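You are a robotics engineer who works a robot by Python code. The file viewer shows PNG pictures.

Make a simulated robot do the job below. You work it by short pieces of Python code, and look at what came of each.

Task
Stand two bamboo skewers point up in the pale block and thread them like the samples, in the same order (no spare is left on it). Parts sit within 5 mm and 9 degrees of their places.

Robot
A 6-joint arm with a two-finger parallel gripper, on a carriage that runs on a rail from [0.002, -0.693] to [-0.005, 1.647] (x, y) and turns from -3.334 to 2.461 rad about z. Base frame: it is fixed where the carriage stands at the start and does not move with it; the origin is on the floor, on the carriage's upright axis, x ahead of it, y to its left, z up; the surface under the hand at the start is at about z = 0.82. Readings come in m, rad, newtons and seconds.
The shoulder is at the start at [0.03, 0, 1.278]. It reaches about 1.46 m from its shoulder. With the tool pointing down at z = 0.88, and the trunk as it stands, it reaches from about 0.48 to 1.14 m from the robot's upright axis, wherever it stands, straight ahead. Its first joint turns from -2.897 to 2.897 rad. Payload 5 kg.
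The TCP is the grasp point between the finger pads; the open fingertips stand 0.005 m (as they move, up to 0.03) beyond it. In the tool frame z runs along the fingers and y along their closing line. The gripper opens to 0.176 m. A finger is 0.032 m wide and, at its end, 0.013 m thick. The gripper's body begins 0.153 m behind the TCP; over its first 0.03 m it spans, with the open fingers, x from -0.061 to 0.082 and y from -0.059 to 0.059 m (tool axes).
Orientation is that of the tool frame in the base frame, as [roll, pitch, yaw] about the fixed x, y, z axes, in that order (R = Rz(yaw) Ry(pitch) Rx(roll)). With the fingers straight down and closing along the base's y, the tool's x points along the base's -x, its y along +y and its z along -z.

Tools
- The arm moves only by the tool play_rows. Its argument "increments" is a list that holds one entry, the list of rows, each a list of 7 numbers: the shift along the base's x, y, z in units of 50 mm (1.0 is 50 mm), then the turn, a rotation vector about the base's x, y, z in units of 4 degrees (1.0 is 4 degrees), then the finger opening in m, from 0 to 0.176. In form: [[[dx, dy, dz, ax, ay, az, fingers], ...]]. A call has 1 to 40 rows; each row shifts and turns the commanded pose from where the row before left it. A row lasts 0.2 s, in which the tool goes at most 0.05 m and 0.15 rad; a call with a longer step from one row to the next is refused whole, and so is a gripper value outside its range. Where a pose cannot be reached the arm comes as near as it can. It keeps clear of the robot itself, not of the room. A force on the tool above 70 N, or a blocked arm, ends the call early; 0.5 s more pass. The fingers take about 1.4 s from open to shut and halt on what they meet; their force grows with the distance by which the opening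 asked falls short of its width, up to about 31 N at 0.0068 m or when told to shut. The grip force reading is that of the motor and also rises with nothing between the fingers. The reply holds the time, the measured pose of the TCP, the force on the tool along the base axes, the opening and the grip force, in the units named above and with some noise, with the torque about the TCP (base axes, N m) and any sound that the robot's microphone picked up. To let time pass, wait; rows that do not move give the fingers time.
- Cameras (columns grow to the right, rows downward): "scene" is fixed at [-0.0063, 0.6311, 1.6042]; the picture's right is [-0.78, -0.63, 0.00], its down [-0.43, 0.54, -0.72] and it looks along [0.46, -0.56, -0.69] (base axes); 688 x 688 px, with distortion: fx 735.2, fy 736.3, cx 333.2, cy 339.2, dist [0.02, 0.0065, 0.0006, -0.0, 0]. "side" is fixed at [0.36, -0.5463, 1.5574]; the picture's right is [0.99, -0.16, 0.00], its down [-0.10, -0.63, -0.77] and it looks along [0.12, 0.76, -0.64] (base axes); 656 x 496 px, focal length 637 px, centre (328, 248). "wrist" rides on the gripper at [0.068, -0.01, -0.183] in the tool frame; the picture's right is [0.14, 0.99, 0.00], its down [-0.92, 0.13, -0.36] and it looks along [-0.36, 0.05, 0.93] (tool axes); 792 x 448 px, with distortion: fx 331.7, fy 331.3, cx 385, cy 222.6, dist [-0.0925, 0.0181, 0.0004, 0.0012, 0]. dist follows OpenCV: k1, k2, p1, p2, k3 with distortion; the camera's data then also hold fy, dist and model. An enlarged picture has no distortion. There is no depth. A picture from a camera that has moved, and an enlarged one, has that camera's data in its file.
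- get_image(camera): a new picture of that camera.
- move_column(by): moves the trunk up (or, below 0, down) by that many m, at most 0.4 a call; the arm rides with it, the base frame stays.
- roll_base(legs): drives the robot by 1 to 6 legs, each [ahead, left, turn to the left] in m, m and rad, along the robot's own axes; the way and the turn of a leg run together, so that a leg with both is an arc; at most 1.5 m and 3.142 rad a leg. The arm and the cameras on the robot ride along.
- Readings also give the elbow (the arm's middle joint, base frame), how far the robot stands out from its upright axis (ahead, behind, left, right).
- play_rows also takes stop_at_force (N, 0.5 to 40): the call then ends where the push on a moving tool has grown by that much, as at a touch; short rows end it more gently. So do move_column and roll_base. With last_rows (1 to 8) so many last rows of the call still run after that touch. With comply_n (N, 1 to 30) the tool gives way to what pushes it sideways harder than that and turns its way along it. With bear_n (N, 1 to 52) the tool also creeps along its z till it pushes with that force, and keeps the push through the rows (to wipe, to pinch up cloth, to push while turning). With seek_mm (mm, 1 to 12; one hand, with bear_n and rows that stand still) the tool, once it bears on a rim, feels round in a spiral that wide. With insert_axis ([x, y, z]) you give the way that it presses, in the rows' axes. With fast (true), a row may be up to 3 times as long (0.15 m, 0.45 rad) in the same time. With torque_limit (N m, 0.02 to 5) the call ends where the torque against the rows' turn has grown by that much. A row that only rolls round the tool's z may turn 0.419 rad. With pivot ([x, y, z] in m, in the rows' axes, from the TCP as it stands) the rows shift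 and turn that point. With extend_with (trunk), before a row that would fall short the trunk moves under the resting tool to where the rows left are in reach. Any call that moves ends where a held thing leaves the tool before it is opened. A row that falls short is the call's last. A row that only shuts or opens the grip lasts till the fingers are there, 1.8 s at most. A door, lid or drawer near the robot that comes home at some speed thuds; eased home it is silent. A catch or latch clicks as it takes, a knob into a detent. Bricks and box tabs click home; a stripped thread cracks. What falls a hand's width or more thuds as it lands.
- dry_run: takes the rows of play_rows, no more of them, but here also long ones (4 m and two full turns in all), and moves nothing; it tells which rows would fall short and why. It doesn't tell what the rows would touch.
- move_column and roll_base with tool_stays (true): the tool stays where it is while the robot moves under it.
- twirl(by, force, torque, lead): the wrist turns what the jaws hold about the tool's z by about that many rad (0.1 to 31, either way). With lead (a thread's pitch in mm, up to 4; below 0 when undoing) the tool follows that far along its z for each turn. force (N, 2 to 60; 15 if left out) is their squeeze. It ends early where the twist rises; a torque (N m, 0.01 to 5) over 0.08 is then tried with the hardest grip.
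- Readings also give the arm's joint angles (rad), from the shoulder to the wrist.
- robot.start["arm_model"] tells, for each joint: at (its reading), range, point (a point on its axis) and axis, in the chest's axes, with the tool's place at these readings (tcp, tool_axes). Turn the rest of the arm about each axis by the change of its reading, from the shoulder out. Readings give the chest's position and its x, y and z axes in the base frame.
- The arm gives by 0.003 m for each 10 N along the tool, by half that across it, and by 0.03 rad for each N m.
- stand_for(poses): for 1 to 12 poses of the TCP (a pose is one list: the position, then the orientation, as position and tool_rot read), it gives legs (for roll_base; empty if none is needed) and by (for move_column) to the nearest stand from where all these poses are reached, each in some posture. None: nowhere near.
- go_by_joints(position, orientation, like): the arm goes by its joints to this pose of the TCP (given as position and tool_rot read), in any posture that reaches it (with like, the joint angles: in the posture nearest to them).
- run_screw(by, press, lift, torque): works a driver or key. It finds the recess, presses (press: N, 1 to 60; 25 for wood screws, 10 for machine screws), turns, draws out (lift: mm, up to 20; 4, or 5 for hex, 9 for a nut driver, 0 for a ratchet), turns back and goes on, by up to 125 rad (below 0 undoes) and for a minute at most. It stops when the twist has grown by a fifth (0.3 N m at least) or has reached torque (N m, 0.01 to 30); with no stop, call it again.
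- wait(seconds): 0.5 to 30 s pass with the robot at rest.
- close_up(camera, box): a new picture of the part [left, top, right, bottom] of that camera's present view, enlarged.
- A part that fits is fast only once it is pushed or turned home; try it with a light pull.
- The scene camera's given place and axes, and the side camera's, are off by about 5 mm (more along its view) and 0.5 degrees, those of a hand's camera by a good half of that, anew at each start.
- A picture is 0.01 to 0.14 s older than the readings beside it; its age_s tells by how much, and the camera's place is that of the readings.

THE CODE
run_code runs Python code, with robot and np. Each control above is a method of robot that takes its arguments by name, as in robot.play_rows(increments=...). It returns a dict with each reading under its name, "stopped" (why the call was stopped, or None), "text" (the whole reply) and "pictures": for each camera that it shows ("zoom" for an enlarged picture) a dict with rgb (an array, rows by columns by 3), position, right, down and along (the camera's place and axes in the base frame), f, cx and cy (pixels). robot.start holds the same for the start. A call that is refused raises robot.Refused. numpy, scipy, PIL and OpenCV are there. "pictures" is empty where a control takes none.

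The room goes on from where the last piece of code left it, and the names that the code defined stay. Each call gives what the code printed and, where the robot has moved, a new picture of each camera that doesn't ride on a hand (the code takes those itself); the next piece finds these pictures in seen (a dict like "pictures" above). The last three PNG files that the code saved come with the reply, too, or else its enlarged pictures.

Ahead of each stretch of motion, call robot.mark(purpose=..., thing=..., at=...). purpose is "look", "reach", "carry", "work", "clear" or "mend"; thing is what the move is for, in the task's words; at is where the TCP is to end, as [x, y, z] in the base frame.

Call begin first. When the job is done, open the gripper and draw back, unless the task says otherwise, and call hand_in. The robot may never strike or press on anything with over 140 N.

Request:
begin()

```text
The code runs in /workdir/runs/start0.
clock: 0.0
position: [0.6574, -0.188, 1.1497]
tool_rot: [-3.141, 0.001, 3.14]
contact_force: [0.4, -0.6, 0.0]
ft_torque: [-0.01, 0.01, 0.0]
gripper_width: 0.1761
grip_force: 0.0
joint angles: [0.291, 0.48, 0.0, 2.028, 0.0, 0.634, -0.291]
elbow: [0.3543, -0.0987, 1.8341]
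trunk travel left (down, up): [-0.245, 0.105]
robot x, y, heading: [0.0041, 0.0008, -0.002]
stands out: [0.725, 0.247, 1.877, 0.924]
chest position: [-0.0004, 0.0, 1.2782]
chest axes: [[1.0, 0.0, 0.0], [0.0, 1.0, 0.0], [0.0, 0.0, 1.0]]
at 0 s; pictures: scene, side
```

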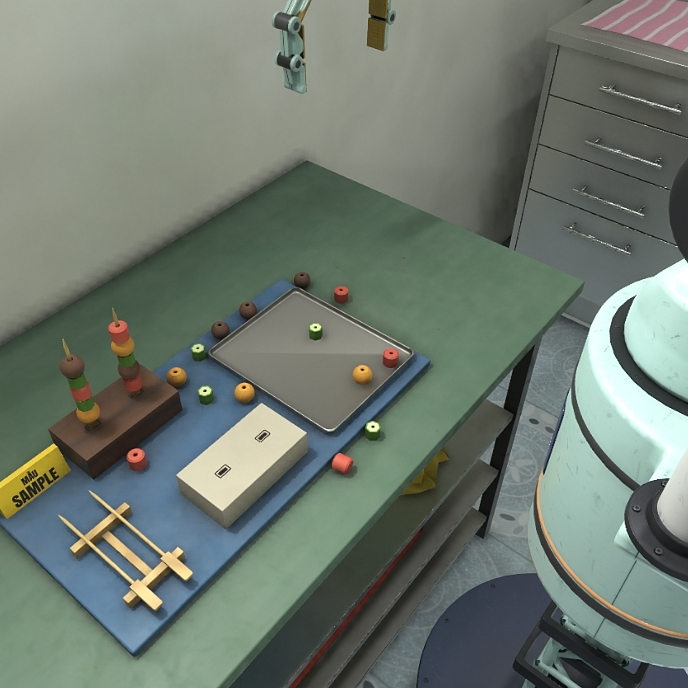

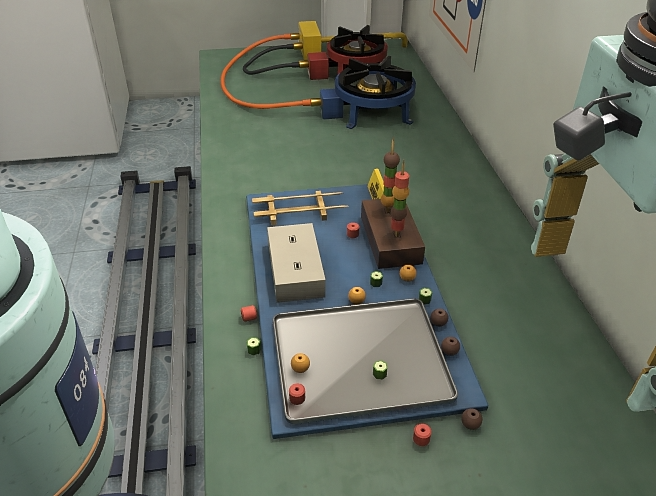

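```python
import numpy as np, cv2, json
from PIL import Image
print(robot.start.keys())
for k,v in robot.start.items():
    if k not in('pictures',): print(k, v)
for k,p in robot.start['pictures'].items():
    print(k,{a:b for a,b in p.items() if a!='rgb'})
r=robot.get_image(camera='wrist')
print(r['text'])
p=r['pictures']['wrist'];print({a:b for a,b in p.items() if a!='rgb'})
W0=p
Image.fromarray(p['rgb']).save('w0.png')
r1=robot.close_up(camera='scene',box=[30,290,210,470]); z1=r1['pictures']['zoom']; print({a:b for a,b in z1.items() if a!='rgb'}, z1['rgb'].shape)
Image.fromarray(z1['rgb']).save('z1.png')
r2=robot.close_up(camera='side',box=[330,130,470,270]); z2=r2['pictures']['zoom']
Image.fromarray(z2['rgb']).save('z2.png')
```

```text
dict_keys(['stopped', 'text', 'clock', 'position', 'tool_rot', 'contact_force', 'ft_torque', 'gripper_width', 'grip_force', 'joint angles', 'elbow', 'trunk travel left (down, up)', 'robot x, y, heading', 'stands out', 'chest position', 'chest axes', 'pictures', 'arm_model'])
stopped None
text clock: 0.0
position: [0.6574, -0.188, 1.1497]
tool_rot: [-3.141, 0.001, 3.14]
contact_force: [0.4, -0.6, 0.0]
ft_torque: [-0.01, 0.01, 0.0]
gripper_width: 0.1761
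grip_force: 0.0
joint angles: [0.291, 0.48, 0.0, 2.028, 0.0, 0.634, -0.291]
elbow: [0.3543, -0.0987, 1.8341]
trunk travel left (down, up): [-0.245, 0.105]
robot x, y, heading: [0.0041, 0.0008, -0.002]
stands out: [0.725, 0.247, 1.877, 0.924]
chest position: [-0.0004, 0.0, 1.2782]
chest axes: [[1.0, 0.0, 0.0], [0.0, 1.0, 0.0], [0.0, 0.0, 1.0]]
clock 0.0
position [0.6574, -0.188, 1.1497]
tool_rot [-3.141, 0.001, 3.14]
contact_force [0.4, -0.6, 0.0]
ft_torque [-0.01, 0.01, 0.0]
gripper_width 0.1761
grip_force 0.0
joint angles [0.291, 0.48, 0.0, 2.028, 0.0, 0.634, -0.291]
elbow [0.3543, -0.0987, 1.8341]
trunk travel left (down, up) [-0.245, 0.105]
robot x, y, heading [0.0041, 0.0008, -0.002]
stands out [0.725, 0.247, 1.877, 0.924]
chest position [-0.0004, 0.0, 1.2782]
chest axes [[1.0, 0.0, 0.0], [0.0, 1.0, 0.0], [0.0, 0.0, 1.0]]
arm_model {'at': [0.2913, 0.47962, 0.0, 2.02755, 0.0, 0.63443, -0.2913], 'range': [[-2.86234, 2.86234], [-1.46608, 2.05949], [0.0, 0.0], [0.03491, 2.56563], [-2.86234, 2.86234], [-2.00713, 2.00713], [-3.00197, 3.00197]], 'point': [[0.03, 0.0, -0.178], [0.03, 0.0, 0.0], [0.1162, -0.0258, 0.1729], [0.3554, -0.0976, 0.5555], [0.4756, -0.1336, 0.4609], [0.6572, -0.188, 0.2033], [0.6572, -0.188, 0.1333]], 'axis': [[0.0, 0.0, -1.0], [0.2872, 0.9579, 0.0], [0.0, 0.0, 0.0], [0.2872, 0.9579, 0.0], [0.5677, -0.1702, -0.8055], [0.2871, 0.9579, 0.0], [-0.0001, 0.0, -1.0]], 'slides': [False, False, False, False, False, False, False], 'tcp': [0.6572, -0.188, -0.1297], 'tool_axes': [[-1.0, -0.0001, 0.0001], [-0.0001, 1.0, 0.0], [-0.0001, 0.0, -1.0]]}
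scene {'position': array([-0.0063,  0.6311,  1.6042]), 'right': array([-0.7767, -0.6299,  0.    ]), 'down': array([-0.435 ,  0.5364, -0.7233]), 'along': array([ 0.4556, -0.5617, -0.6906]), 'f': 735.2, 'cx': 333.2, 'cy': 339.2, 'fy': 736.3, 'dist': array([ 0.02  ,  0.0065,  0.0006, -0.    ,  0.    ]), 'model': 'radial', 'age_s': 0.018}
wrist {'position': array([ 0.5901, -0.1975,  1.3316]), 'right': array([-1.398e-01,  9.902e-01,  6.000e-04]), 'down': array([0.923 , 0.1301, 0.3622]), 'along': array([ 0.3586,  0.0511, -0.9321]), 'f': 331.7, 'cx': 385.0, 'cy': 222.6, 'fy': 331.3, 'dist': array([-0.0925,  0.0181,  0.0004,  0.0012,  0.    ]), 'model': 'radial', 'age_s': 0.03}
side {'position': array([ 0.36  , -0.5463,  1.5574]), 'right': array([ 0.9873, -0.1592,  0.    ]), 'down': array([-0.102 , -0.6325, -0.7678]), 'along': array([ 0.1222,  0.7581, -0.6406]), 'f': 636.6, 'cx': 328.0, 'cy': 248.0, 'age_s': 0.047}
taken
{'position': array([ 0.5901, -0.1975,  1.3316]), 'right': array([-1.398e-01,  9.902e-01,  6.000e-04]), 'down': array([0.923 , 0.1301, 0.3622]), 'along': array([ 0.3586,  0.0511, -0.9321]), 'f': 331.7, 'cx': 385.0, 'cy': 222.6, 'fy': 331.3, 'dist': array([-0.0925,  0.0181,  0.0004,  0.0012,  0.    ]), 'model': 'radial', 'age_s': 0.03}
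{'position': array([-0.0063,  0.6311,  1.6042]), 'right': array([-0.7767, -0.6299,  0.    ]), 'down': array([-0.435 ,  0.5364, -0.7233]), 'along': array([ 0.4556, -0.5617, -0.6906]), 'f': 2817.6, 'cx': 1158.5, 'cy': 188.2, 'age_s': 0.018} (688, 688, 3)
at 0 s; pictures: w0.png, z1.png, z2.png
```

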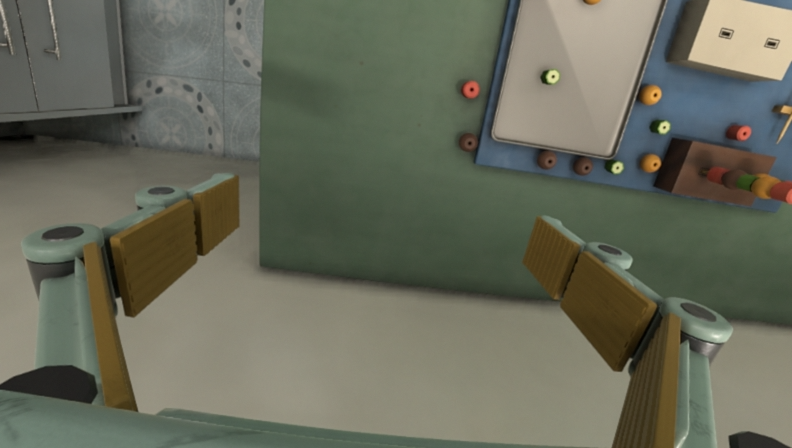

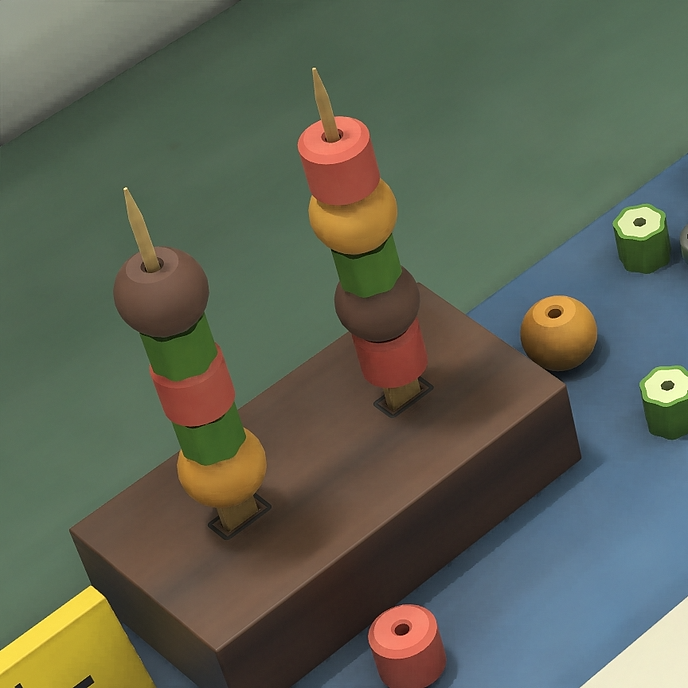

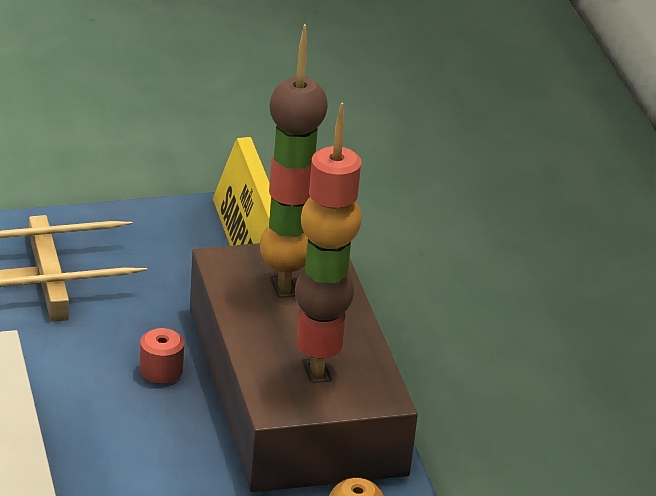

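```python
def zoom(cam,box,name=None):
    z=robot.close_up(camera=cam,box=[int(b) for b in box])['pictures']['zoom']
    if name: Image.fromarray(z['rgb']).save(name)
    return z
zs1=zoom('scene',[45,470,205,630],'z1.png')
zs2=zoom('side',[245,170,355,250],'z2.png')
zs3=zoom('scene',[170,395,315,540],'z3.png')
```

```text
at 0 s; pictures: z1.png, z2.png, z3.png
```

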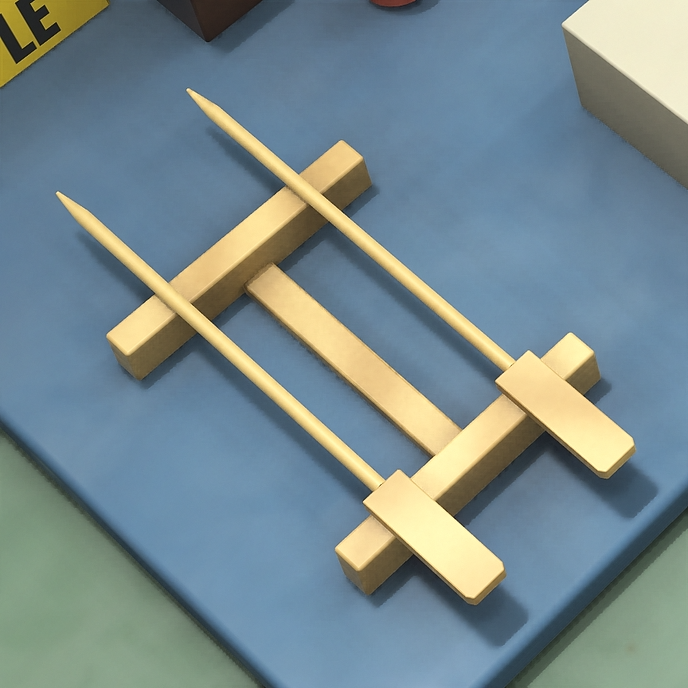

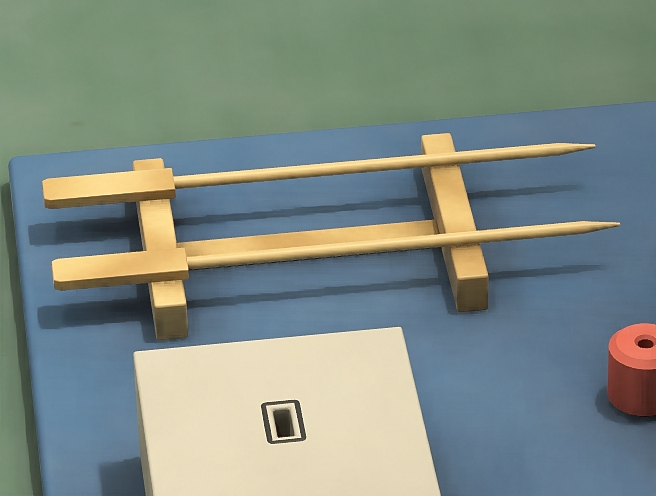

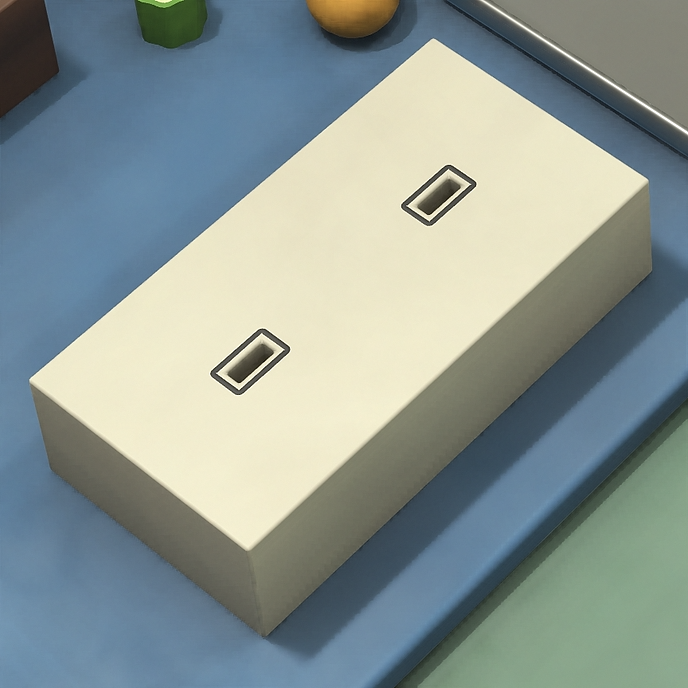

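```python
zs4=zoom('scene',[160,260,420,520],'z1.png')
zs5=zoom('side',[230,255,500,459],'z2.png')
zs6=zoom('side',[255,215,375,306],'z3.png')
for z in (zs1,zs2,zs3,zs4,zs5,zs6): print(z['f'],z['cx'],z['cy'],z['rgb'].shape)
```

```text
3173.4 1238.6 -560.5 (688, 688, 3)
3796.2 495.0 474.6 (496, 656, 3)
3492.1 774.1 -263.4 (688, 688, 3)
1947.7 458.1 210.0 (688, 688, 3)
1546.6 238.1 -16.8 (496, 656, 3)
3469.6 398.9 179.9 (496, 656, 3)
at 0 s; pictures: z1.png, z2.png, z3.png
```

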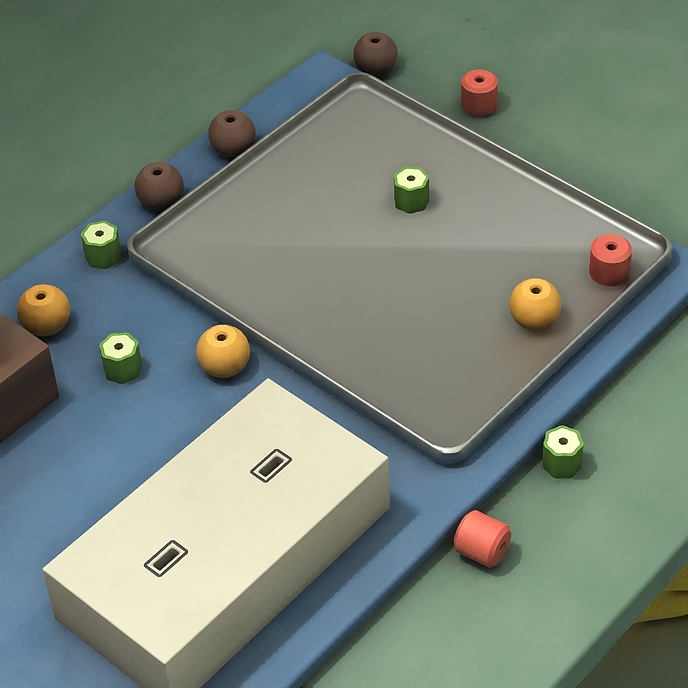

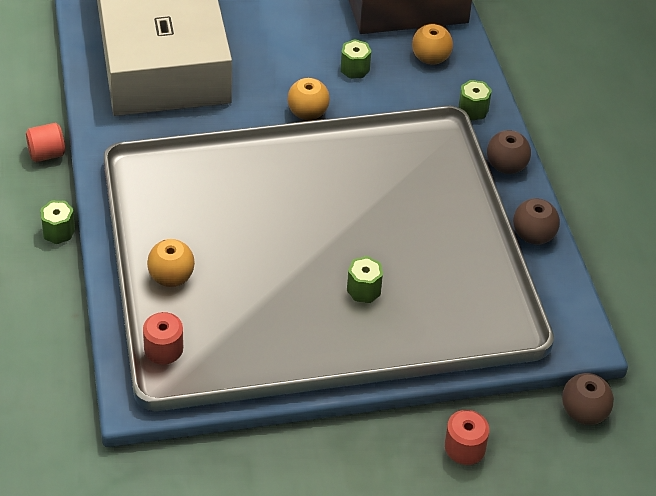

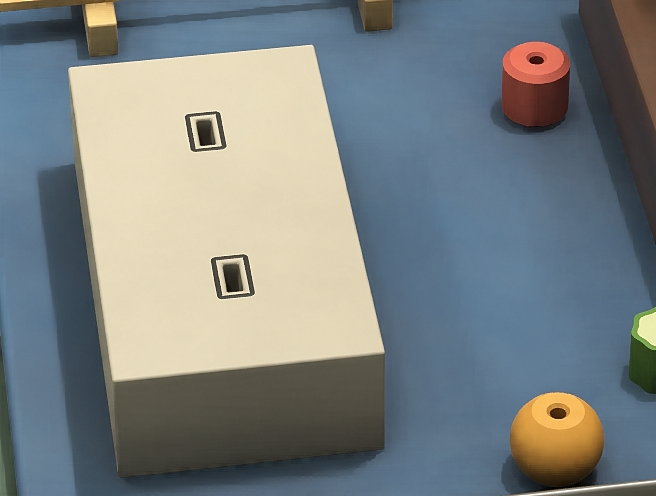

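```python
zw1=zoom('wrist',[630,0,792,92],'z1.png')
zw2=zoom('wrist',[440,40,700,187],'z2.png')
zw3=zoom('wrist',[580,90,792,210],'z3.png')
for z in (zw1,zw2,zw3): print({a:b for a,b in z.items() if a!='rgb'},z['rgb'].shape)
```

```text
{'position': array([ 0.5901, -0.1975,  1.3316]), 'right': array([-1.398e-01,  9.902e-01,  6.000e-04]), 'down': array([0.923 , 0.1301, 0.3622]), 'along': array([ 0.3586,  0.0511, -0.9321]), 'f': 1311.6, 'cx': -1026.3, 'cy': 997.6, 'age_s': 0.03} (447, 792, 3)
{'position': array([ 0.5901, -0.1975,  1.3316]), 'right': array([-1.398e-01,  9.902e-01,  6.000e-04]), 'down': array([0.923 , 0.1301, 0.3622]), 'along': array([ 0.3586,  0.0511, -0.9321]), 'f': 891.0, 'cx': -144.6, 'cy': 543.0, 'age_s': 0.03} (447, 792, 3)
{'position': array([ 0.5901, -0.1975,  1.3316]), 'right': array([-1.398e-01,  9.902e-01,  6.000e-04]), 'down': array([0.923 , 0.1301, 0.3622]), 'along': array([ 0.3586,  0.0511, -0.9321]), 'f': 1025.3, 'cx': -621.1, 'cy': 475.1, 'age_s': 0.03} (447, 792, 3)
at 0 s; pictures: z1.png, z2.png, z3.png
```

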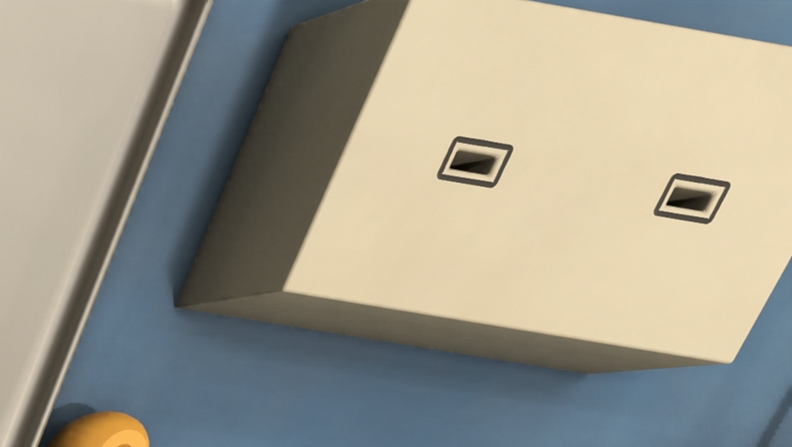

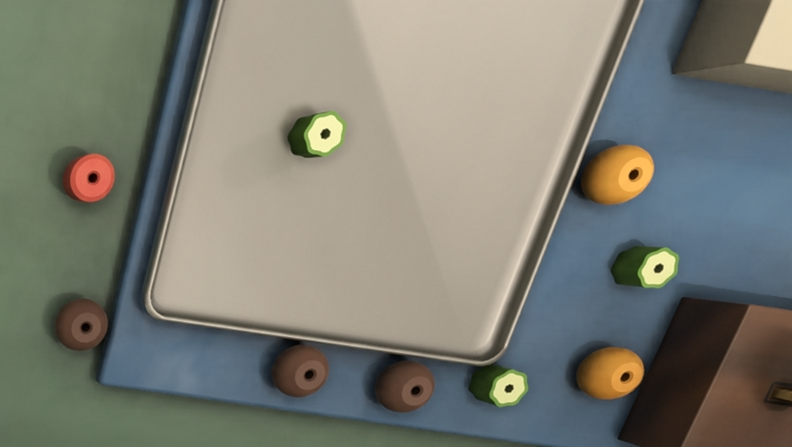

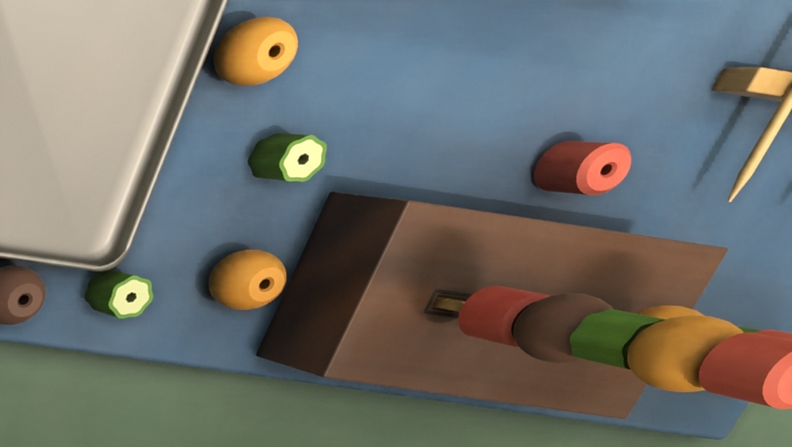

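```python
from scipy.spatial.transform import Rotation as Rot
from scipy.optimize import least_squares
np.set_printoptions(precision=4,suppress=True,linewidth=150)
def camR(p): 
    M=np.array([p['right'],p['down'],p['along']]).T
    u,s,vt=np.linalg.svd(M); return u@vt
def normpt(p,uv):
    if 'dist' in p:
        K=np.array([[p['f'],0,p['cx']],[0,p.get('fy',p['f']),p['cy']],[0,0,1]])
        return cv2.undistortPointsIter(np.array([[uv]],float),K,np.array(p['dist']),None,None,(3,50,1e-9))[0,0]
    return np.array([(uv[0]-p['cx'])/p['f'],(uv[1]-p['cy'])/p['f']])
def ray(p,uv):
    n=normpt(p,uv); d=camR(p)@np.array([n[0],n[1],1]); return np.array(p['position']),d/np.linalg.norm(d)
def tri(obs):
    A=np.zeros((3,3));b=np.zeros(3);rs=[ray(p,uv) for p,uv in obs]
    for o,d in rs:
        M=np.eye(3)-np.outer(d,d);A+=M;b+=M@o
    X=np.linalg.solve(A,b)
    return X,[np.linalg.norm(np.cross(X-o,d))*1000 for o,d in rs]
def darkc(p,uv,r=9):
    g=p['rgb'].astype(float).sum(2)
    u,v=int(round(uv[0])),int(round(uv[1]))
    sub=g[v-r:v+r+1,u-r:u+r+1]
    yy,xx=np.mgrid[-r:r+1,-r:r+1]
    m=(xx**2+yy**2)<=r*r
    ring=m&((xx**2+yy**2)>=(r-2)**2)
    hi=np.median(sub[ring]);lo=sub[m].min()
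    w=np.clip((hi-sub)/(hi-lo)-0.3,0,0.3)*m
    return (u+(w*xx).sum()/w.sum(),v+(w*yy).sum()/w.sum())
F={
'B1':[(zs4,(375,39)),(zs5,(590,387)),(zw2,(86,327))],
'R1':[(zs4,(479,79)),(zs5,(468,426)),(zw2,(93,178))],
'B2':[(zs4,(230,119)),(zs5,(539,209)),(zw2,(309,374))],
'B3':[(zs4,(157,172)),(zs5,(511,140)),(zw2,(415,390))],
'G1':[(zs4,(411,178)),(zs5,(365,269)),(zw2,(325,133))],
'G2':[(zs4,(99,233)),(zs5,(476,91)),(zw2,(509,388))],
'O1':[(zs4,(40,296)),(zs5,(434,32)),(zw2,(625,376))],
'G3':[(zs4,(118,346)),(zs5,(356,49)),(zw2,(658,268))],
'O2':[(zs4,(221,337)),(zs5,(309,87)),(zw2,(634,174))],
'O3':[(zs4,(536,290)),(zs5,(170,250))],
'R2':[(zs4,(611,246)),(zs5,(163,326))],
'G4':[(zs4,(563,441)),(zs5,(56,212))],
}
for k in F: F[k]=[(p,darkc(p,uv,8)) for p,uv in F[k]]
F['R4']=[(z1,darkc(z1,(402,629),13)),(zs6,darkc(zs6,(536,59),12)),(zw3,darkc(zw3,(607,169),10))]
F.update({
'slotN':[(zs3,(438.7,195.3)),(zs6,(233,276.5)),(zw1,(475.5,162))],
'slotF':[(zs3,(250.3,361.5)),(zs6,(205.5,131.5)),(zw1,(692.5,198.5))],
'blk_pn':[(zs3,(433,39)),(zs6,(384,352)),(zw1,(283,291))],
'blk_pf':[(zs3,(29,381)),(zs6,(313,45)),(zw1,(733,363))],
'blk_mn':[(zs3,(649,180)),(zs6,(113,381))],
'blk_mf':[(zs3,(248,550)),(zs6,(69,68))],
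'blk_mn_b':[(zs3,(652,270)),(zs6,(119,476))],
'blk_pn_b':[(zs6,(384,449)),(zw1,(174,306))],
'tipN':[(zs1,(188,90)),(zs2,(620,224)),(zw3,(730,201))],
'tipF':[(zs1,(57,193)),(zs2,(595,146))],
'sampN':[(z1,(314.5,68)),(z2,(342,102))],
'sampF':[(z1,(125.5,188)),(z2,(305,24))],
'sslotN':[(z1,(403.5,396)),(z2,(317.5,370))],
'dk_mn':[(z1,(566,385)),(z2,(254,430)),(zw3,(407,201))],
'dk_mf':[(z1,(217,650)),(z2,(192,250)),(zw3,(727,248))],
'hN_sh_n':[(zs1,(529,351)),(zs2,(187,270))],
'hN_sh_f':[(zs1,(496,380)),(zs2,(185,249))],
'hF_sh_n':[(zs1,(399,470)),(zs2,(174,189))],
'hF_sh_f':[(zs1,(363,502)),(zs2,(172,169))],
'hN_end':[(zs1,(620,460)),(zs2,(53,270))],
'hF_end':[(zs1,(490,585)),(zs2,(43,190))],
})
for k in F:
    X,e=tri(F[k]); print(k,X,np.round(e,1))
```

```text
B1 [ 0.6336 -0.0707  0.8441] [3.2 3.  5.8]
R1 [ 0.5609 -0.0834  0.842 ] [3.2 2.5 5.3]
B2 [0.6404 0.0491 0.8567] [2.4 3.4 5.4]
B3 [0.6407 0.108  0.857 ] [2.2 3.6 5.4]
G1 [0.527  0.0205 0.8551] [2.7 2.8 5. ]
G2 [0.6335 0.1599 0.8524] [1.8 3.9 5.4]
O1 [0.6187 0.2154 0.8569] [1.6 3.8 5.1]
G3 [0.564  0.2117 0.8522] [1.7 3.6 4.9]
O2 [0.524  0.1761 0.8562] [1.9 3.2 4.7]
O3 [0.4151 0.0465 0.8585] [0.2 0.2]
R2 [ 0.4041 -0.0064  0.8573] [0.4 0.4]
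G4 [0.3513 0.1059 0.8379] [0. 0.]
R4 [0.55   0.3443 0.8554] [1.1 3.8 4.8]
slotN [0.4354 0.2315 0.8732] [1.9 3.1 4.6]
slotF [0.4354 0.3012 0.8735] [1.5 3.3 4.5]
blk_pn [0.475  0.1918 0.8727] [2.2 3.1 4.8]
blk_pf [0.475  0.3407 0.8733] [1.6 3.7 4.9]
blk_mn [0.395  0.1896 0.8709] [0. 0.]
blk_mf [0.3957 0.3391 0.8706] [0.4 0.4]
blk_mn_b [0.3948 0.1899 0.8322] [0.1 0.1]
blk_pn_b [0.475  0.2038 0.8208] [2.7 2.7]
tipN [0.5551 0.413  0.8503] [1.  4.2 5. ]
tipF [0.5555 0.4555 0.8469] [1.3 1.3]
sampN [0.615  0.2828 1.0238] [0.4 0.4]
sampF [0.6154 0.353  1.0235] [0.6 0.6]
sslotN [0.615  0.2831 0.8715] [0.7 0.7]
dk_mn [0.5752 0.2458 0.8736] [1.6 3.6 5. ]
dk_mf [0.5753 0.3939 0.8741] [0.7 4.2 4.8]
hN_sh_n [0.417  0.4066 0.8486] [0.8 0.8]
hN_sh_f [0.4175 0.4178 0.8485] [0.7 0.7]
hF_sh_n [0.4172 0.4506 0.8485] [0.9 0.9]
hF_sh_f [0.4176 0.4621 0.8483] [0.8 0.8]
hN_end [0.3755 0.4129 0.8486] [0.5 0.5]
hF_end [0.3756 0.4567 0.8485] [0.7 0.7]
at 0 s; pictures: none, as the robot has not moved
```

```python
AM=robot.start['arm_model']
q0=np.array(AM['at']);PT=np.array(AM['point']);AX=np.array(AM['axis']);RG=np.array(AM['range'])
def fk(q,chest=np.array([0,0,1.2782]),pts=False):
    R=np.eye(3);t=np.zeros(3);P=[]
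    for i in range(7):
        P.append(R@PT[i]+t+chest)
        if i==2: continue
        a=AX[i]/np.linalg.norm(AX[i]);Ri=Rot.from_rotvec(a*(q[i]-q0[i])).as_matrix()
        t=R@(PT[i]-Ri@PT[i])+t;R=R@Ri
    p=R@np.array(AM['tcp'])+t+chest;Rt=R@np.array(AM['tool_axes']).T
    return (p,Rt,P) if pts else (p,Rt)
idx=[0,1,3,4,5,6]
def ik(p,R,chest,qi):
    def f(x):
        q=np.zeros(7);q[idx]=x;pp,RR=fk(q,chest)
        return np.r_[pp-p,0.3*Rot.from_matrix(RR@R.T).as_rotvec()]
    s=least_squares(f,np.clip(qi[idx],RG[idx,0]+1e-4,RG[idx,1]-1e-4),bounds=(RG[idx,0],RG[idx,1]))
    q=np.zeros(7);q[idx]=s.x;return q,np.linalg.norm(s.fun)
RD=np.diag([-1.,1,-1])
def ori(lean=0,yaw=0):  # lean>0: fingers point toward +x
    return Rot.from_euler('z',yaw,degrees=True).as_matrix()@Rot.from_euler('y',-lean,degrees=True).as_matrix()@RD
for cy in (0,-0.2,-0.3,-0.4,-0.5):
    ch=np.array([0,cy,1.2782]);print('carriage',cy)
    q=q0.copy()
    for nm,p,R in [('pickF',[.46,.456,.87],ori(-20)),('mid',[.45,.35,1.0],ori(25)),('insF',[.41,.30,.93],ori(70)),('insN',[.41,.23,.93],ori(70)),('insN60',[.41,.23,.93],ori(60)),('thrN',[.435,.23,1.07],ori(0)),('thrNlow',[.435,.23,.91],ori(0)),('R2',[.404,-.006,.86],ori(0)),('R2hi',[.404,-.006,1.0],ori(0)),('G4',[.351,.106,.85],ori(0)),('R1',[.56,-.083,.85],ori(0))]:
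        q,e=ik(np.array(p),R,ch,q);print('  ',nm,np.round(q,2),round(e,4))
def rpy(R): return Rot.from_matrix(R).as_euler('xyz').tolist()
poses=[[.46,.456,.87]+rpy(ori(-20)),[.41,.30,.93]+rpy(ori(70)),[.41,.23,.93]+rpy(ori(70)),[.435,.23,1.07]+rpy(ori(0)),[.404,-.006,.86]+rpy(ori(0)),[.404,-.006,.95]+rpy(ori(0))]
print(robot.stand_for(poses=poses)['text'])
zoom('scene',[250,0,420,120],'z1.png');zoom('side',[480,0,656,270],'z2.png');zoom('scene',[0,400,120,520],'z3.png')
```

```text
carriage 0
   pickF [-0.7   0.94  0.    1.96  0.42  0.56  0.3 ] 0.0
   mid [-0.9   0.64  0.    2.55  0.83 -0.46  0.07] 0.0
   insF [-1.38  1.34  0.    2.57  1.28 -1.43  0.74] 0.0364
   insN [-1.36  1.46  0.    2.57  1.34 -1.48  0.85] 0.0719
   insN60 [-1.3   1.3   0.    2.57  1.26 -1.29  0.65] 0.0932
   thrN [-0.52  0.43  0.    2.48 -0.    0.24  0.52] 0.0
   thrNlow [-0.52  0.77  0.    2.51  0.   -0.13  0.52] 0.0
   R2 [ 0.02  0.9   0.    2.57  0.   -0.23 -0.02] 0.0377
   R2hi [ 0.02  0.56  0.    2.57 -0.    0.12 -0.01] 0.0415
   G4 [-0.32  0.94  0.    2.57 -0.   -0.22  0.32] 0.0597
   R1 [ 0.16  0.88  0.    2.34  0.   -0.08 -0.16] 0.0
carriage -0.2
   pickF [-0.88  1.04  0.    1.59  0.38  0.78  0.57] 0.0
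   mid [-1.1   0.7   0.    2.18 -1.45  0.39  2.5 ] 0.0
   insF [-1.43  1.07  0.    2.15 -1.55  1.16  3.  ] 0.0824
   insN [-1.4   1.05  0.    2.24 -1.55  1.13  3.  ] 0.1097
   insN60 [-1.35  0.96  0.    2.3  -1.62  0.97  3.  ] 0.0916
   thrN [-0.75  0.52  0.    2.37 -2.26 -0.14  3.  ] 0.064
   thrNlow [-0.8   0.79  0.    2.29 -2.2  -0.03  3.  ] 0.018
   R2 [-0.53  0.86  0.    2.49 -2.48  0.11  3.  ] 0.0427
   R2hi [-0.46  0.57  0.    2.57 -2.54 -0.03  3.  ] 0.0117
   G4 [-0.79  0.87  0.    2.43 -2.21  0.06  3.  ] 0.0426
   R1 [-0.23  0.88  0.    2.32 -2.77  0.05  3.  ] 0.0066
carriage -0.3
   pickF [-0.95  1.12  0.    1.35  0.36  0.91  0.69] 0.0
   mid [-1.16  0.76  0.    1.98 -1.09  0.45  2.17] 0.0
   insF [-1.46  1.1   0.    2.02 -1.58  1.19  3.  ] 0.0438
   insN [-1.44  1.08  0.    2.12 -1.56  1.17  3.  ] 0.0708
   insN60 [-1.39  1.    0.    2.17 -1.61  1.    3.  ] 0.0552
   thrN [-0.85  0.57  0.    2.27 -2.15 -0.14  3.  ] 0.0835
   thrNlow [-0.89  0.82  0.    2.18 -2.11 -0.05  3.  ] 0.0405
   R2 [-0.69  0.85  0.    2.4  -2.31  0.05  3.  ] 0.0286
   R2hi [-0.65  0.58  0.    2.51 -2.35 -0.03  3.  ] 0.0119
   G4 [-0.91  0.88  0.    2.33 -2.09  0.02  3.  ] 0.019
   R1 [-0.39  0.89  0.    2.26 -2.61  0.    3.  ] 0.0011
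carriage -0.4
   pickF [-1.    1.23  0.    1.05  0.33  1.08  0.81] 0.0
   mid [-1.21  0.84  0.    1.75 -0.84  0.56  1.94] 0.0
   insF [-1.48  1.14  0.    1.88 -1.61  1.21  3.  ] 0.0053
   insN [-1.46  1.11  0.    1.98 -1.59  1.2   3.  ] 0.0322
   insN60 [-1.43  1.04  0.    2.04 -1.62  1.03  3.  ] 0.0191
   thrN [-0.94  0.62  0.    2.15 -2.07 -0.15  3.  ] 0.1044
   thrNlow [-0.97  0.85  0.    2.06 -2.04 -0.07  3.  ] 0.0647
   R2 [-0.82  0.86  0.    2.31 -2.18  0.01  3.  ] 0.0082
   R2hi [-0.78  0.61  0.    2.42 -2.22 -0.05  3.  ] 0.0303
   G4 [-1.    0.89  0.    2.23 -2.   -0.01  3.  ] 0.007
   R1 [-0.53  0.9   0.    2.19 -2.47 -0.03  3.  ] 0.0108
carriage -0.5
   pickF [-1.05  1.43  0.    0.54  0.31  1.36  0.96] 0.0
   mid [-1.25  0.94  0.    1.48 -0.68  0.69  1.78] 0.0
   insF [-1.49  1.19  0.    1.65 -1.54  1.21  2.82] 0.0
   insN [-1.48  1.15  0.    1.82 -1.6   1.21  2.97] 0.0
   insN60 [-1.45  1.08  0.    1.85 -1.57  1.03  2.9 ] 0.0
   thrN [-1.06  0.76  0.    1.63  0.    0.75  1.06] 0.0
   thrNlow [-1.06  0.94  0.    1.65  0.    0.54  1.06] 0.0
   R2 [-0.92  0.88  0.    2.16 -0.    0.1   0.92] 0.0
   R2hi [-0.92  0.65  0.    2.17 -0.    0.32  0.92] 0.0
   G4 [-1.08  0.92  0.    2.01 -0.    0.21  1.08] 0.0
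   R1 [-0.67  0.92  0.    2.04 -0.    0.19  0.67] 0.0
legs: [[0.0006, -0.2223, 0.0], [0.0, 0.0, 0.262]]
by: 0.1
at 0 s; pictures: scene, side, z1.png, z2.png, z3.png
```

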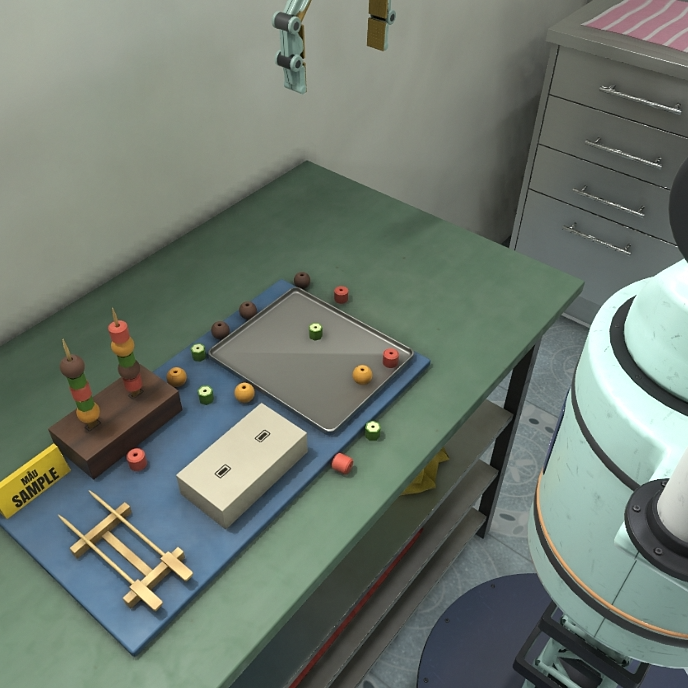

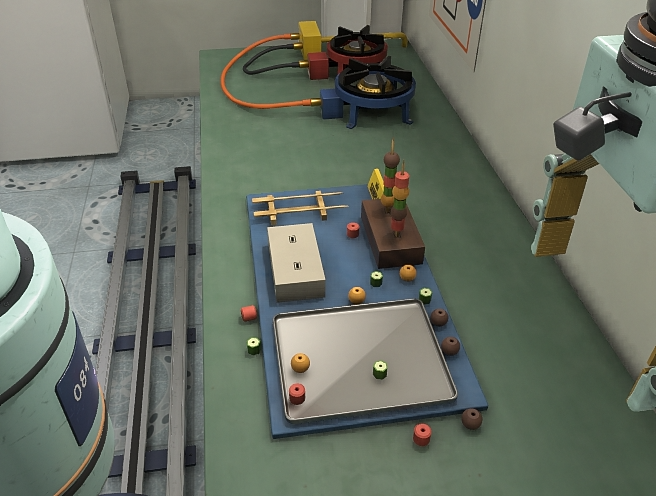

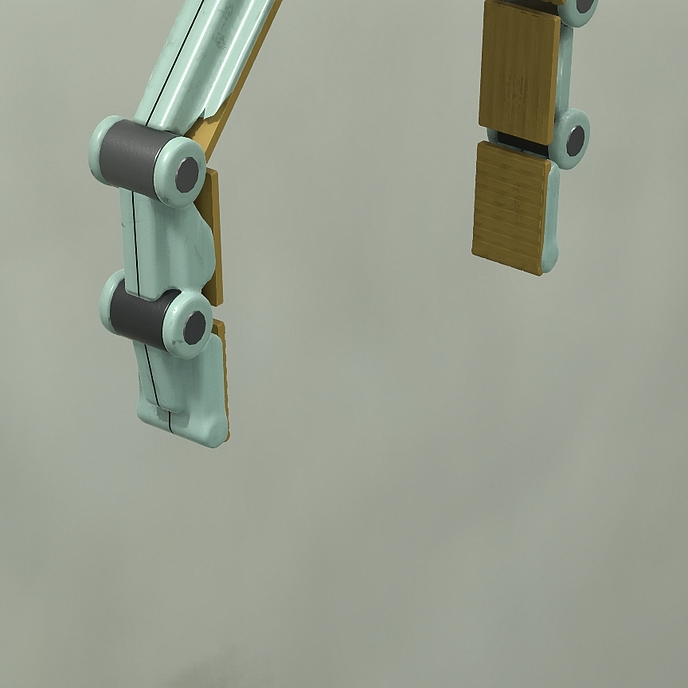

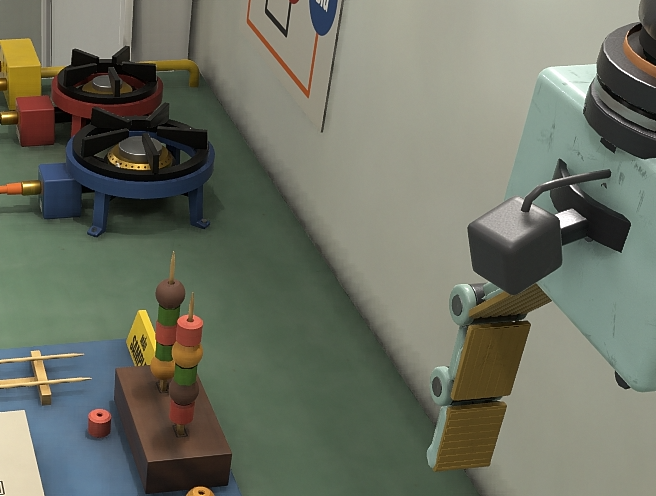

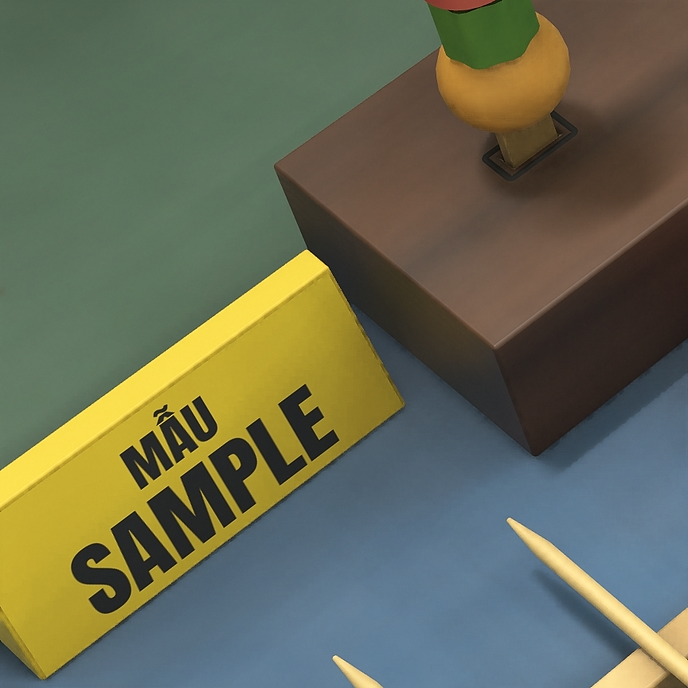

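```python
from scipy.spatial.transform import Slerp
def track(way,ch,q,n=14):
    out=[]
    for (p0,R0),(p1,R1) in zip(way[:-1],way[1:]):
        sl=Slerp([0,1],Rot.from_matrix([R0,R1]));qs=[];es=[]
        for t in np.linspace(0,1,n):
            q,e=ik(np.array(p0)*(1-t)+np.array(p1)*t,sl(t).as_matrix(),ch,q);qs.append(q);es.append(e)
        out.append((np.array(qs),max(es)))
    return out
for cy,dz in ((-0.3,0),(-0.4,0),(-0.45,0),(-0.3,-0.15),(-0.4,-0.1),(-0.4,-0.2)):
    ch=np.array([0,cy,1.2782+dz]);print('carriage',cy,dz)
    names=['pickF','lift','insF','insN','thrN','thrNlow','R2','G4','O3','R1','G1']
    way=[([.657,-.188+cy,1.15+dz],ori()),([.46,.456,.87],ori(-20)),([.46,.456,.95],ori(-20)),([.41,.30,.93],ori(70)),([.41,.23,.93],ori(70)),([.435,.23,1.07],ori()),([.435,.23,.91],ori()),([.404,-.006,.865],ori()),([.351,.106,.85],ori()),([.415,.046,.865],ori()),([.56,-.083,.85],ori()),([.527,.02,.865],ori())]
    for nm,(qs,e) in zip(names,track(way,ch,q0)):
        print('  ',nm,np.round(qs[-1],2),'min|q6|',np.round(np.abs(qs[:,5]).min(),2),round(e,4))
```

```text
carriage -0.3 0
   pickF [-0.95  1.12  0.    1.35  0.36  0.91  0.69] min|q6| 0.52 0.0
   lift [-0.95  1.02  0.    1.37  0.34  0.98  0.72] min|q6| 0.91 0.0
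   insF [-1.46  1.1   0.    2.02 -1.58  1.19  3.  ] min|q6| 0.41 0.0438
   insN [-1.44  1.08  0.    2.12 -1.56  1.17  3.  ] min|q6| 1.17 0.0708
   thrN [-0.92  0.59  0.    2.04  0.    0.51  0.92] min|q6| 0.32 0.0708
   thrNlow [-0.92  0.82  0.    2.07 -0.    0.25  0.92] min|q6| 0.25 0.0
   R2 [-0.67  0.86  0.    2.47  0.   -0.19  0.67] min|q6| 0.02 0.0
   G4 [-0.9   0.88  0.    2.38  0.   -0.12  0.9 ] min|q6| 0.12 0.0
   O3 [-0.73  0.85  0.    2.39  0.   -0.1   0.73] min|q6| 0.1 0.0
   R1 [-0.39  0.89  0.    2.26  0.   -0.01  0.39] min|q6| 0.01 0.0
   G1 [-0.57  0.86  0.    2.23 -0.    0.05  0.57] min|q6| 0.0 0.0
carriage -0.4 0
   pickF [-1.    1.23  0.    1.05  0.33  1.08  0.81] min|q6| 0.53 0.0
   lift [-1.    1.14  0.    1.07  0.32  1.15  0.84] min|q6| 1.08 0.0
   insF [-1.48  1.14  0.    1.88 -1.61  1.21  3.  ] min|q6| 0.54 0.0053
   insN [-1.46  1.11  0.    1.98 -1.59  1.2   3.  ] min|q6| 1.2 0.0322
   thrN [-1.    0.67  0.    1.85  0.    0.62  1.  ] min|q6| 0.43 0.0322
   thrNlow [-1.    0.87  0.    1.87  0.    0.39  1.  ] min|q6| 0.39 0.0
   R2 [-0.81  0.86  0.    2.33  0.   -0.05  0.81] min|q6| 0.01 0.0
   G4 [-1.01  0.89  0.    2.21 -0.    0.04  1.01] min|q6| 0.0 0.0
   O3 [-0.86  0.86  0.    2.23 -0.    0.04  0.86] min|q6| 0.04 0.0
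   R1 [-0.54  0.9   0.    2.17 -0.    0.08  0.54] min|q6| 0.04 0.0
   G1 [-0.7   0.88  0.    2.1  -0.    0.16  0.7 ] min|q6| 0.08 0.0
carriage -0.45 0
   pickF [-1.03  1.31  0.    0.84  0.32  1.19  0.88] min|q6| 0.53 0.0
   lift [-1.03  1.22  0.    0.87  0.31  1.25  0.9 ] min|q6| 1.19 0.0
   insF [-1.48  1.16  0.    1.78 -1.58  1.21  2.92] min|q6| 0.61 0.0
   insN [-1.47  1.13  0.    1.91 -1.6   1.21  3.  ] min|q6| 1.21 0.013
   thrN [-1.03  0.71  0.    1.74  0.    0.68  1.03] min|q6| 0.49 0.013
   thrNlow [-1.03  0.91  0.    1.77  0.    0.47  1.03] min|q6| 0.47 0.0
   R2 [-0.87  0.86  0.    2.25 -0.    0.03  0.87] min|q6| 0.03 0.0
   G4 [-1.05  0.9   0.    2.11 -0.    0.13  1.05] min|q6| 0.03 0.0
   O3 [-0.91  0.88  0.    2.15 -0.    0.12  0.91] min|q6| 0.12 0.0
   R1 [-0.61  0.91  0.    2.11 -0.    0.13  0.61] min|q6| 0.11 0.0
   G1 [-0.76  0.9   0.    2.02 -0.    0.22  0.76] min|q6| 0.13 0.0
carriage -0.3 -0.15
   pickF [-0.95  0.95  0.    1.36  0.32  1.06  0.75] min|q6| 0.6 0.0
   lift [-0.95  0.88  0.    1.34  0.31  1.15  0.79] min|q6| 1.06 0.0
   insF [-1.46  0.87  0.    2.17 -1.62  1.2   3.  ] min|q6| 0.56 0.012
   insN [-1.44  0.83  0.    2.28 -1.61  1.18  3.  ] min|q6| 1.18 0.0364
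   thrN [-0.92  0.41  0.    1.94  0.    0.78  0.92] min|q6| 0.51 0.0364
   thrNlow [-0.92  0.6   0.    2.05  0.    0.49  0.92] min|q6| 0.49 0.0
   R2 [-0.67  0.55  0.    2.48 -0.    0.12  0.67] min|q6| 0.12 0.0
   G4 [-0.9   0.59  0.    2.39 -0.    0.15  0.9 ] min|q6| 0.12 0.0
   O3 [-0.73  0.57  0.    2.39 -0.    0.19  0.73] min|q6| 0.15 0.0
   R1 [-0.39  0.62  0.    2.28 -0.    0.24  0.39] min|q6| 0.19 0.0
   G1 [-0.57  0.61  0.    2.23 -0.    0.3   0.57] min|q6| 0.24 0.0
carriage -0.4 -0.1
   pickF [-1.    1.12  0.    1.07  0.32  1.16  0.85] min|q6| 0.58 0.0
   lift [-1.    1.05  0.    1.05  0.31  1.25  0.87] min|q6| 1.16 0.0
   insF [-1.48  0.99  0.    1.96 -1.59  1.21  2.93] min|q6| 0.64 0.0
   insN [-1.46  0.96  0.    2.09 -1.61  1.2   3.  ] min|q6| 1.2 0.0133
   thrN [-1.    0.56  0.    1.79  0.    0.79  1.  ] min|q6| 0.55 0.0133
   thrNlow [-1.    0.74  0.    1.87  0.    0.53  1.  ] min|q6| 0.53 0.0
   R2 [-0.81  0.67  0.    2.34 -0.    0.13  0.81] min|q6| 0.13 0.0
   G4 [-1.01  0.72  0.    2.22 -0.    0.2   1.01] min|q6| 0.13 0.0
   O3 [-0.86  0.69  0.    2.24 -0.    0.2   0.86] min|q6| 0.2 0.0
   R1 [-0.54  0.73  0.    2.18 -0.    0.23  0.54] min|q6| 0.2 0.0
   G1 [-0.7   0.73  0.    2.11 -0.    0.31  0.7 ] min|q6| 0.23 0.0
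carriage -0.4 -0.2
   pickF [-1.    1.03  0.    1.04  0.31  1.27  0.88] min|q6| 0.62 0.0
   lift [-1.    0.98  0.    0.99  0.3   1.37  0.92] min|q6| 1.27 0.0
   insF [-1.48  0.84  0.    1.98 -1.55  1.21  2.81] min|q6| 0.74 0.0
   insN [-1.46  0.8   0.    2.14 -1.6   1.21  2.94] min|q6| 1.21 0.0
   thrN [-1.    0.48  0.    1.7   0.    0.96  1.  ] min|q6| 0.68 0.0
   thrNlow [-1.    0.62  0.    1.83  0.    0.69  1.  ] min|q6| 0.69 0.0
   R2 [-0.81  0.49  0.    2.32  0.    0.33  0.81] min|q6| 0.33 0.0
   G4 [-1.01  0.56  0.    2.2   0.    0.38  1.01] min|q6| 0.33 0.0
   O3 [-0.86  0.53  0.    2.22  0.    0.39  0.86] min|q6| 0.38 0.0
   R1 [-0.54  0.58  0.    2.16  0.    0.4   0.54] min|q6| 0.39 0.0
   G1 [-0.7   0.58  0.    2.08  0.    0.48  0.7 ] min|q6| 0.4 0.0
at 0 s; pictures: none, as the robot has not moved
```

```python
LOG=[]
def show(r):
    global cur
    cur=r;LOG.append({k:v for k,v in r.items() if k!='pictures'})
    print('t',r['clock'],'p',r['position'],'rot',r['tool_rot'],'F',r['contact_force'],'T',r['ft_torque'],'w',r['gripper_width'],'g',r['grip_force'],'stop',r['stopped'])
    extra=[l for l in r['text'].split('\n') if l.split(':')[0] not in ('clock','position','tool_rot','contact_force','ft_torque','gripper_width','grip_force','elbow','trunk travel left (down, up)','robot x, y, heading','stands out','chest position','chest axes')]
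    print('   ',extra)
    return r
robot.mark(purpose='reach',thing='bamboo skewer',at=[0.46,0.412,0.87])
r=show(robot.roll_base(legs=[[0.0013,-0.43,0]],tool_stays=True))
print(r['text']);print(r['pictures'].keys())
```

```text
t 9.3 p [0.6556, -0.1908, 1.1492] rot [3.141, -0.002, -3.138] F [-0.4, 0.1, -0.2] T [-0.04, -0.01, -0.01] w 0.1761 g 0.0 stop None
    ['joint angles: [-0.368, 0.497, 0.0, 1.991, 0.0, 0.653, 0.368]']
clock: 9.3
position: [0.6556, -0.1908, 1.1492]
tool_rot: [3.141, -0.002, -3.138]
contact_force: [-0.4, 0.1, -0.2]
ft_torque: [-0.04, -0.01, -0.01]
gripper_width: 0.1761
grip_force: 0.0
joint angles: [-0.368, 0.497, 0.0, 1.991, 0.0, 0.653, 0.368]
elbow: [0.3562, -0.3058, 1.8288]
trunk travel left (down, up): [-0.245, 0.105]
robot x, y, heading: [0.0013, -0.4359, 0.002]
stands out: [0.725, 0.247, 2.311, 0.489]
chest position: [0.0003, -0.4339, 1.2788]
chest axes: [[1.0, 0.0036, 0.0], [-0.0036, 1.0, -0.0001], [0.0, 0.0001, 1.0]]
dict_keys([])
at 9 s; pictures: scene, side
```

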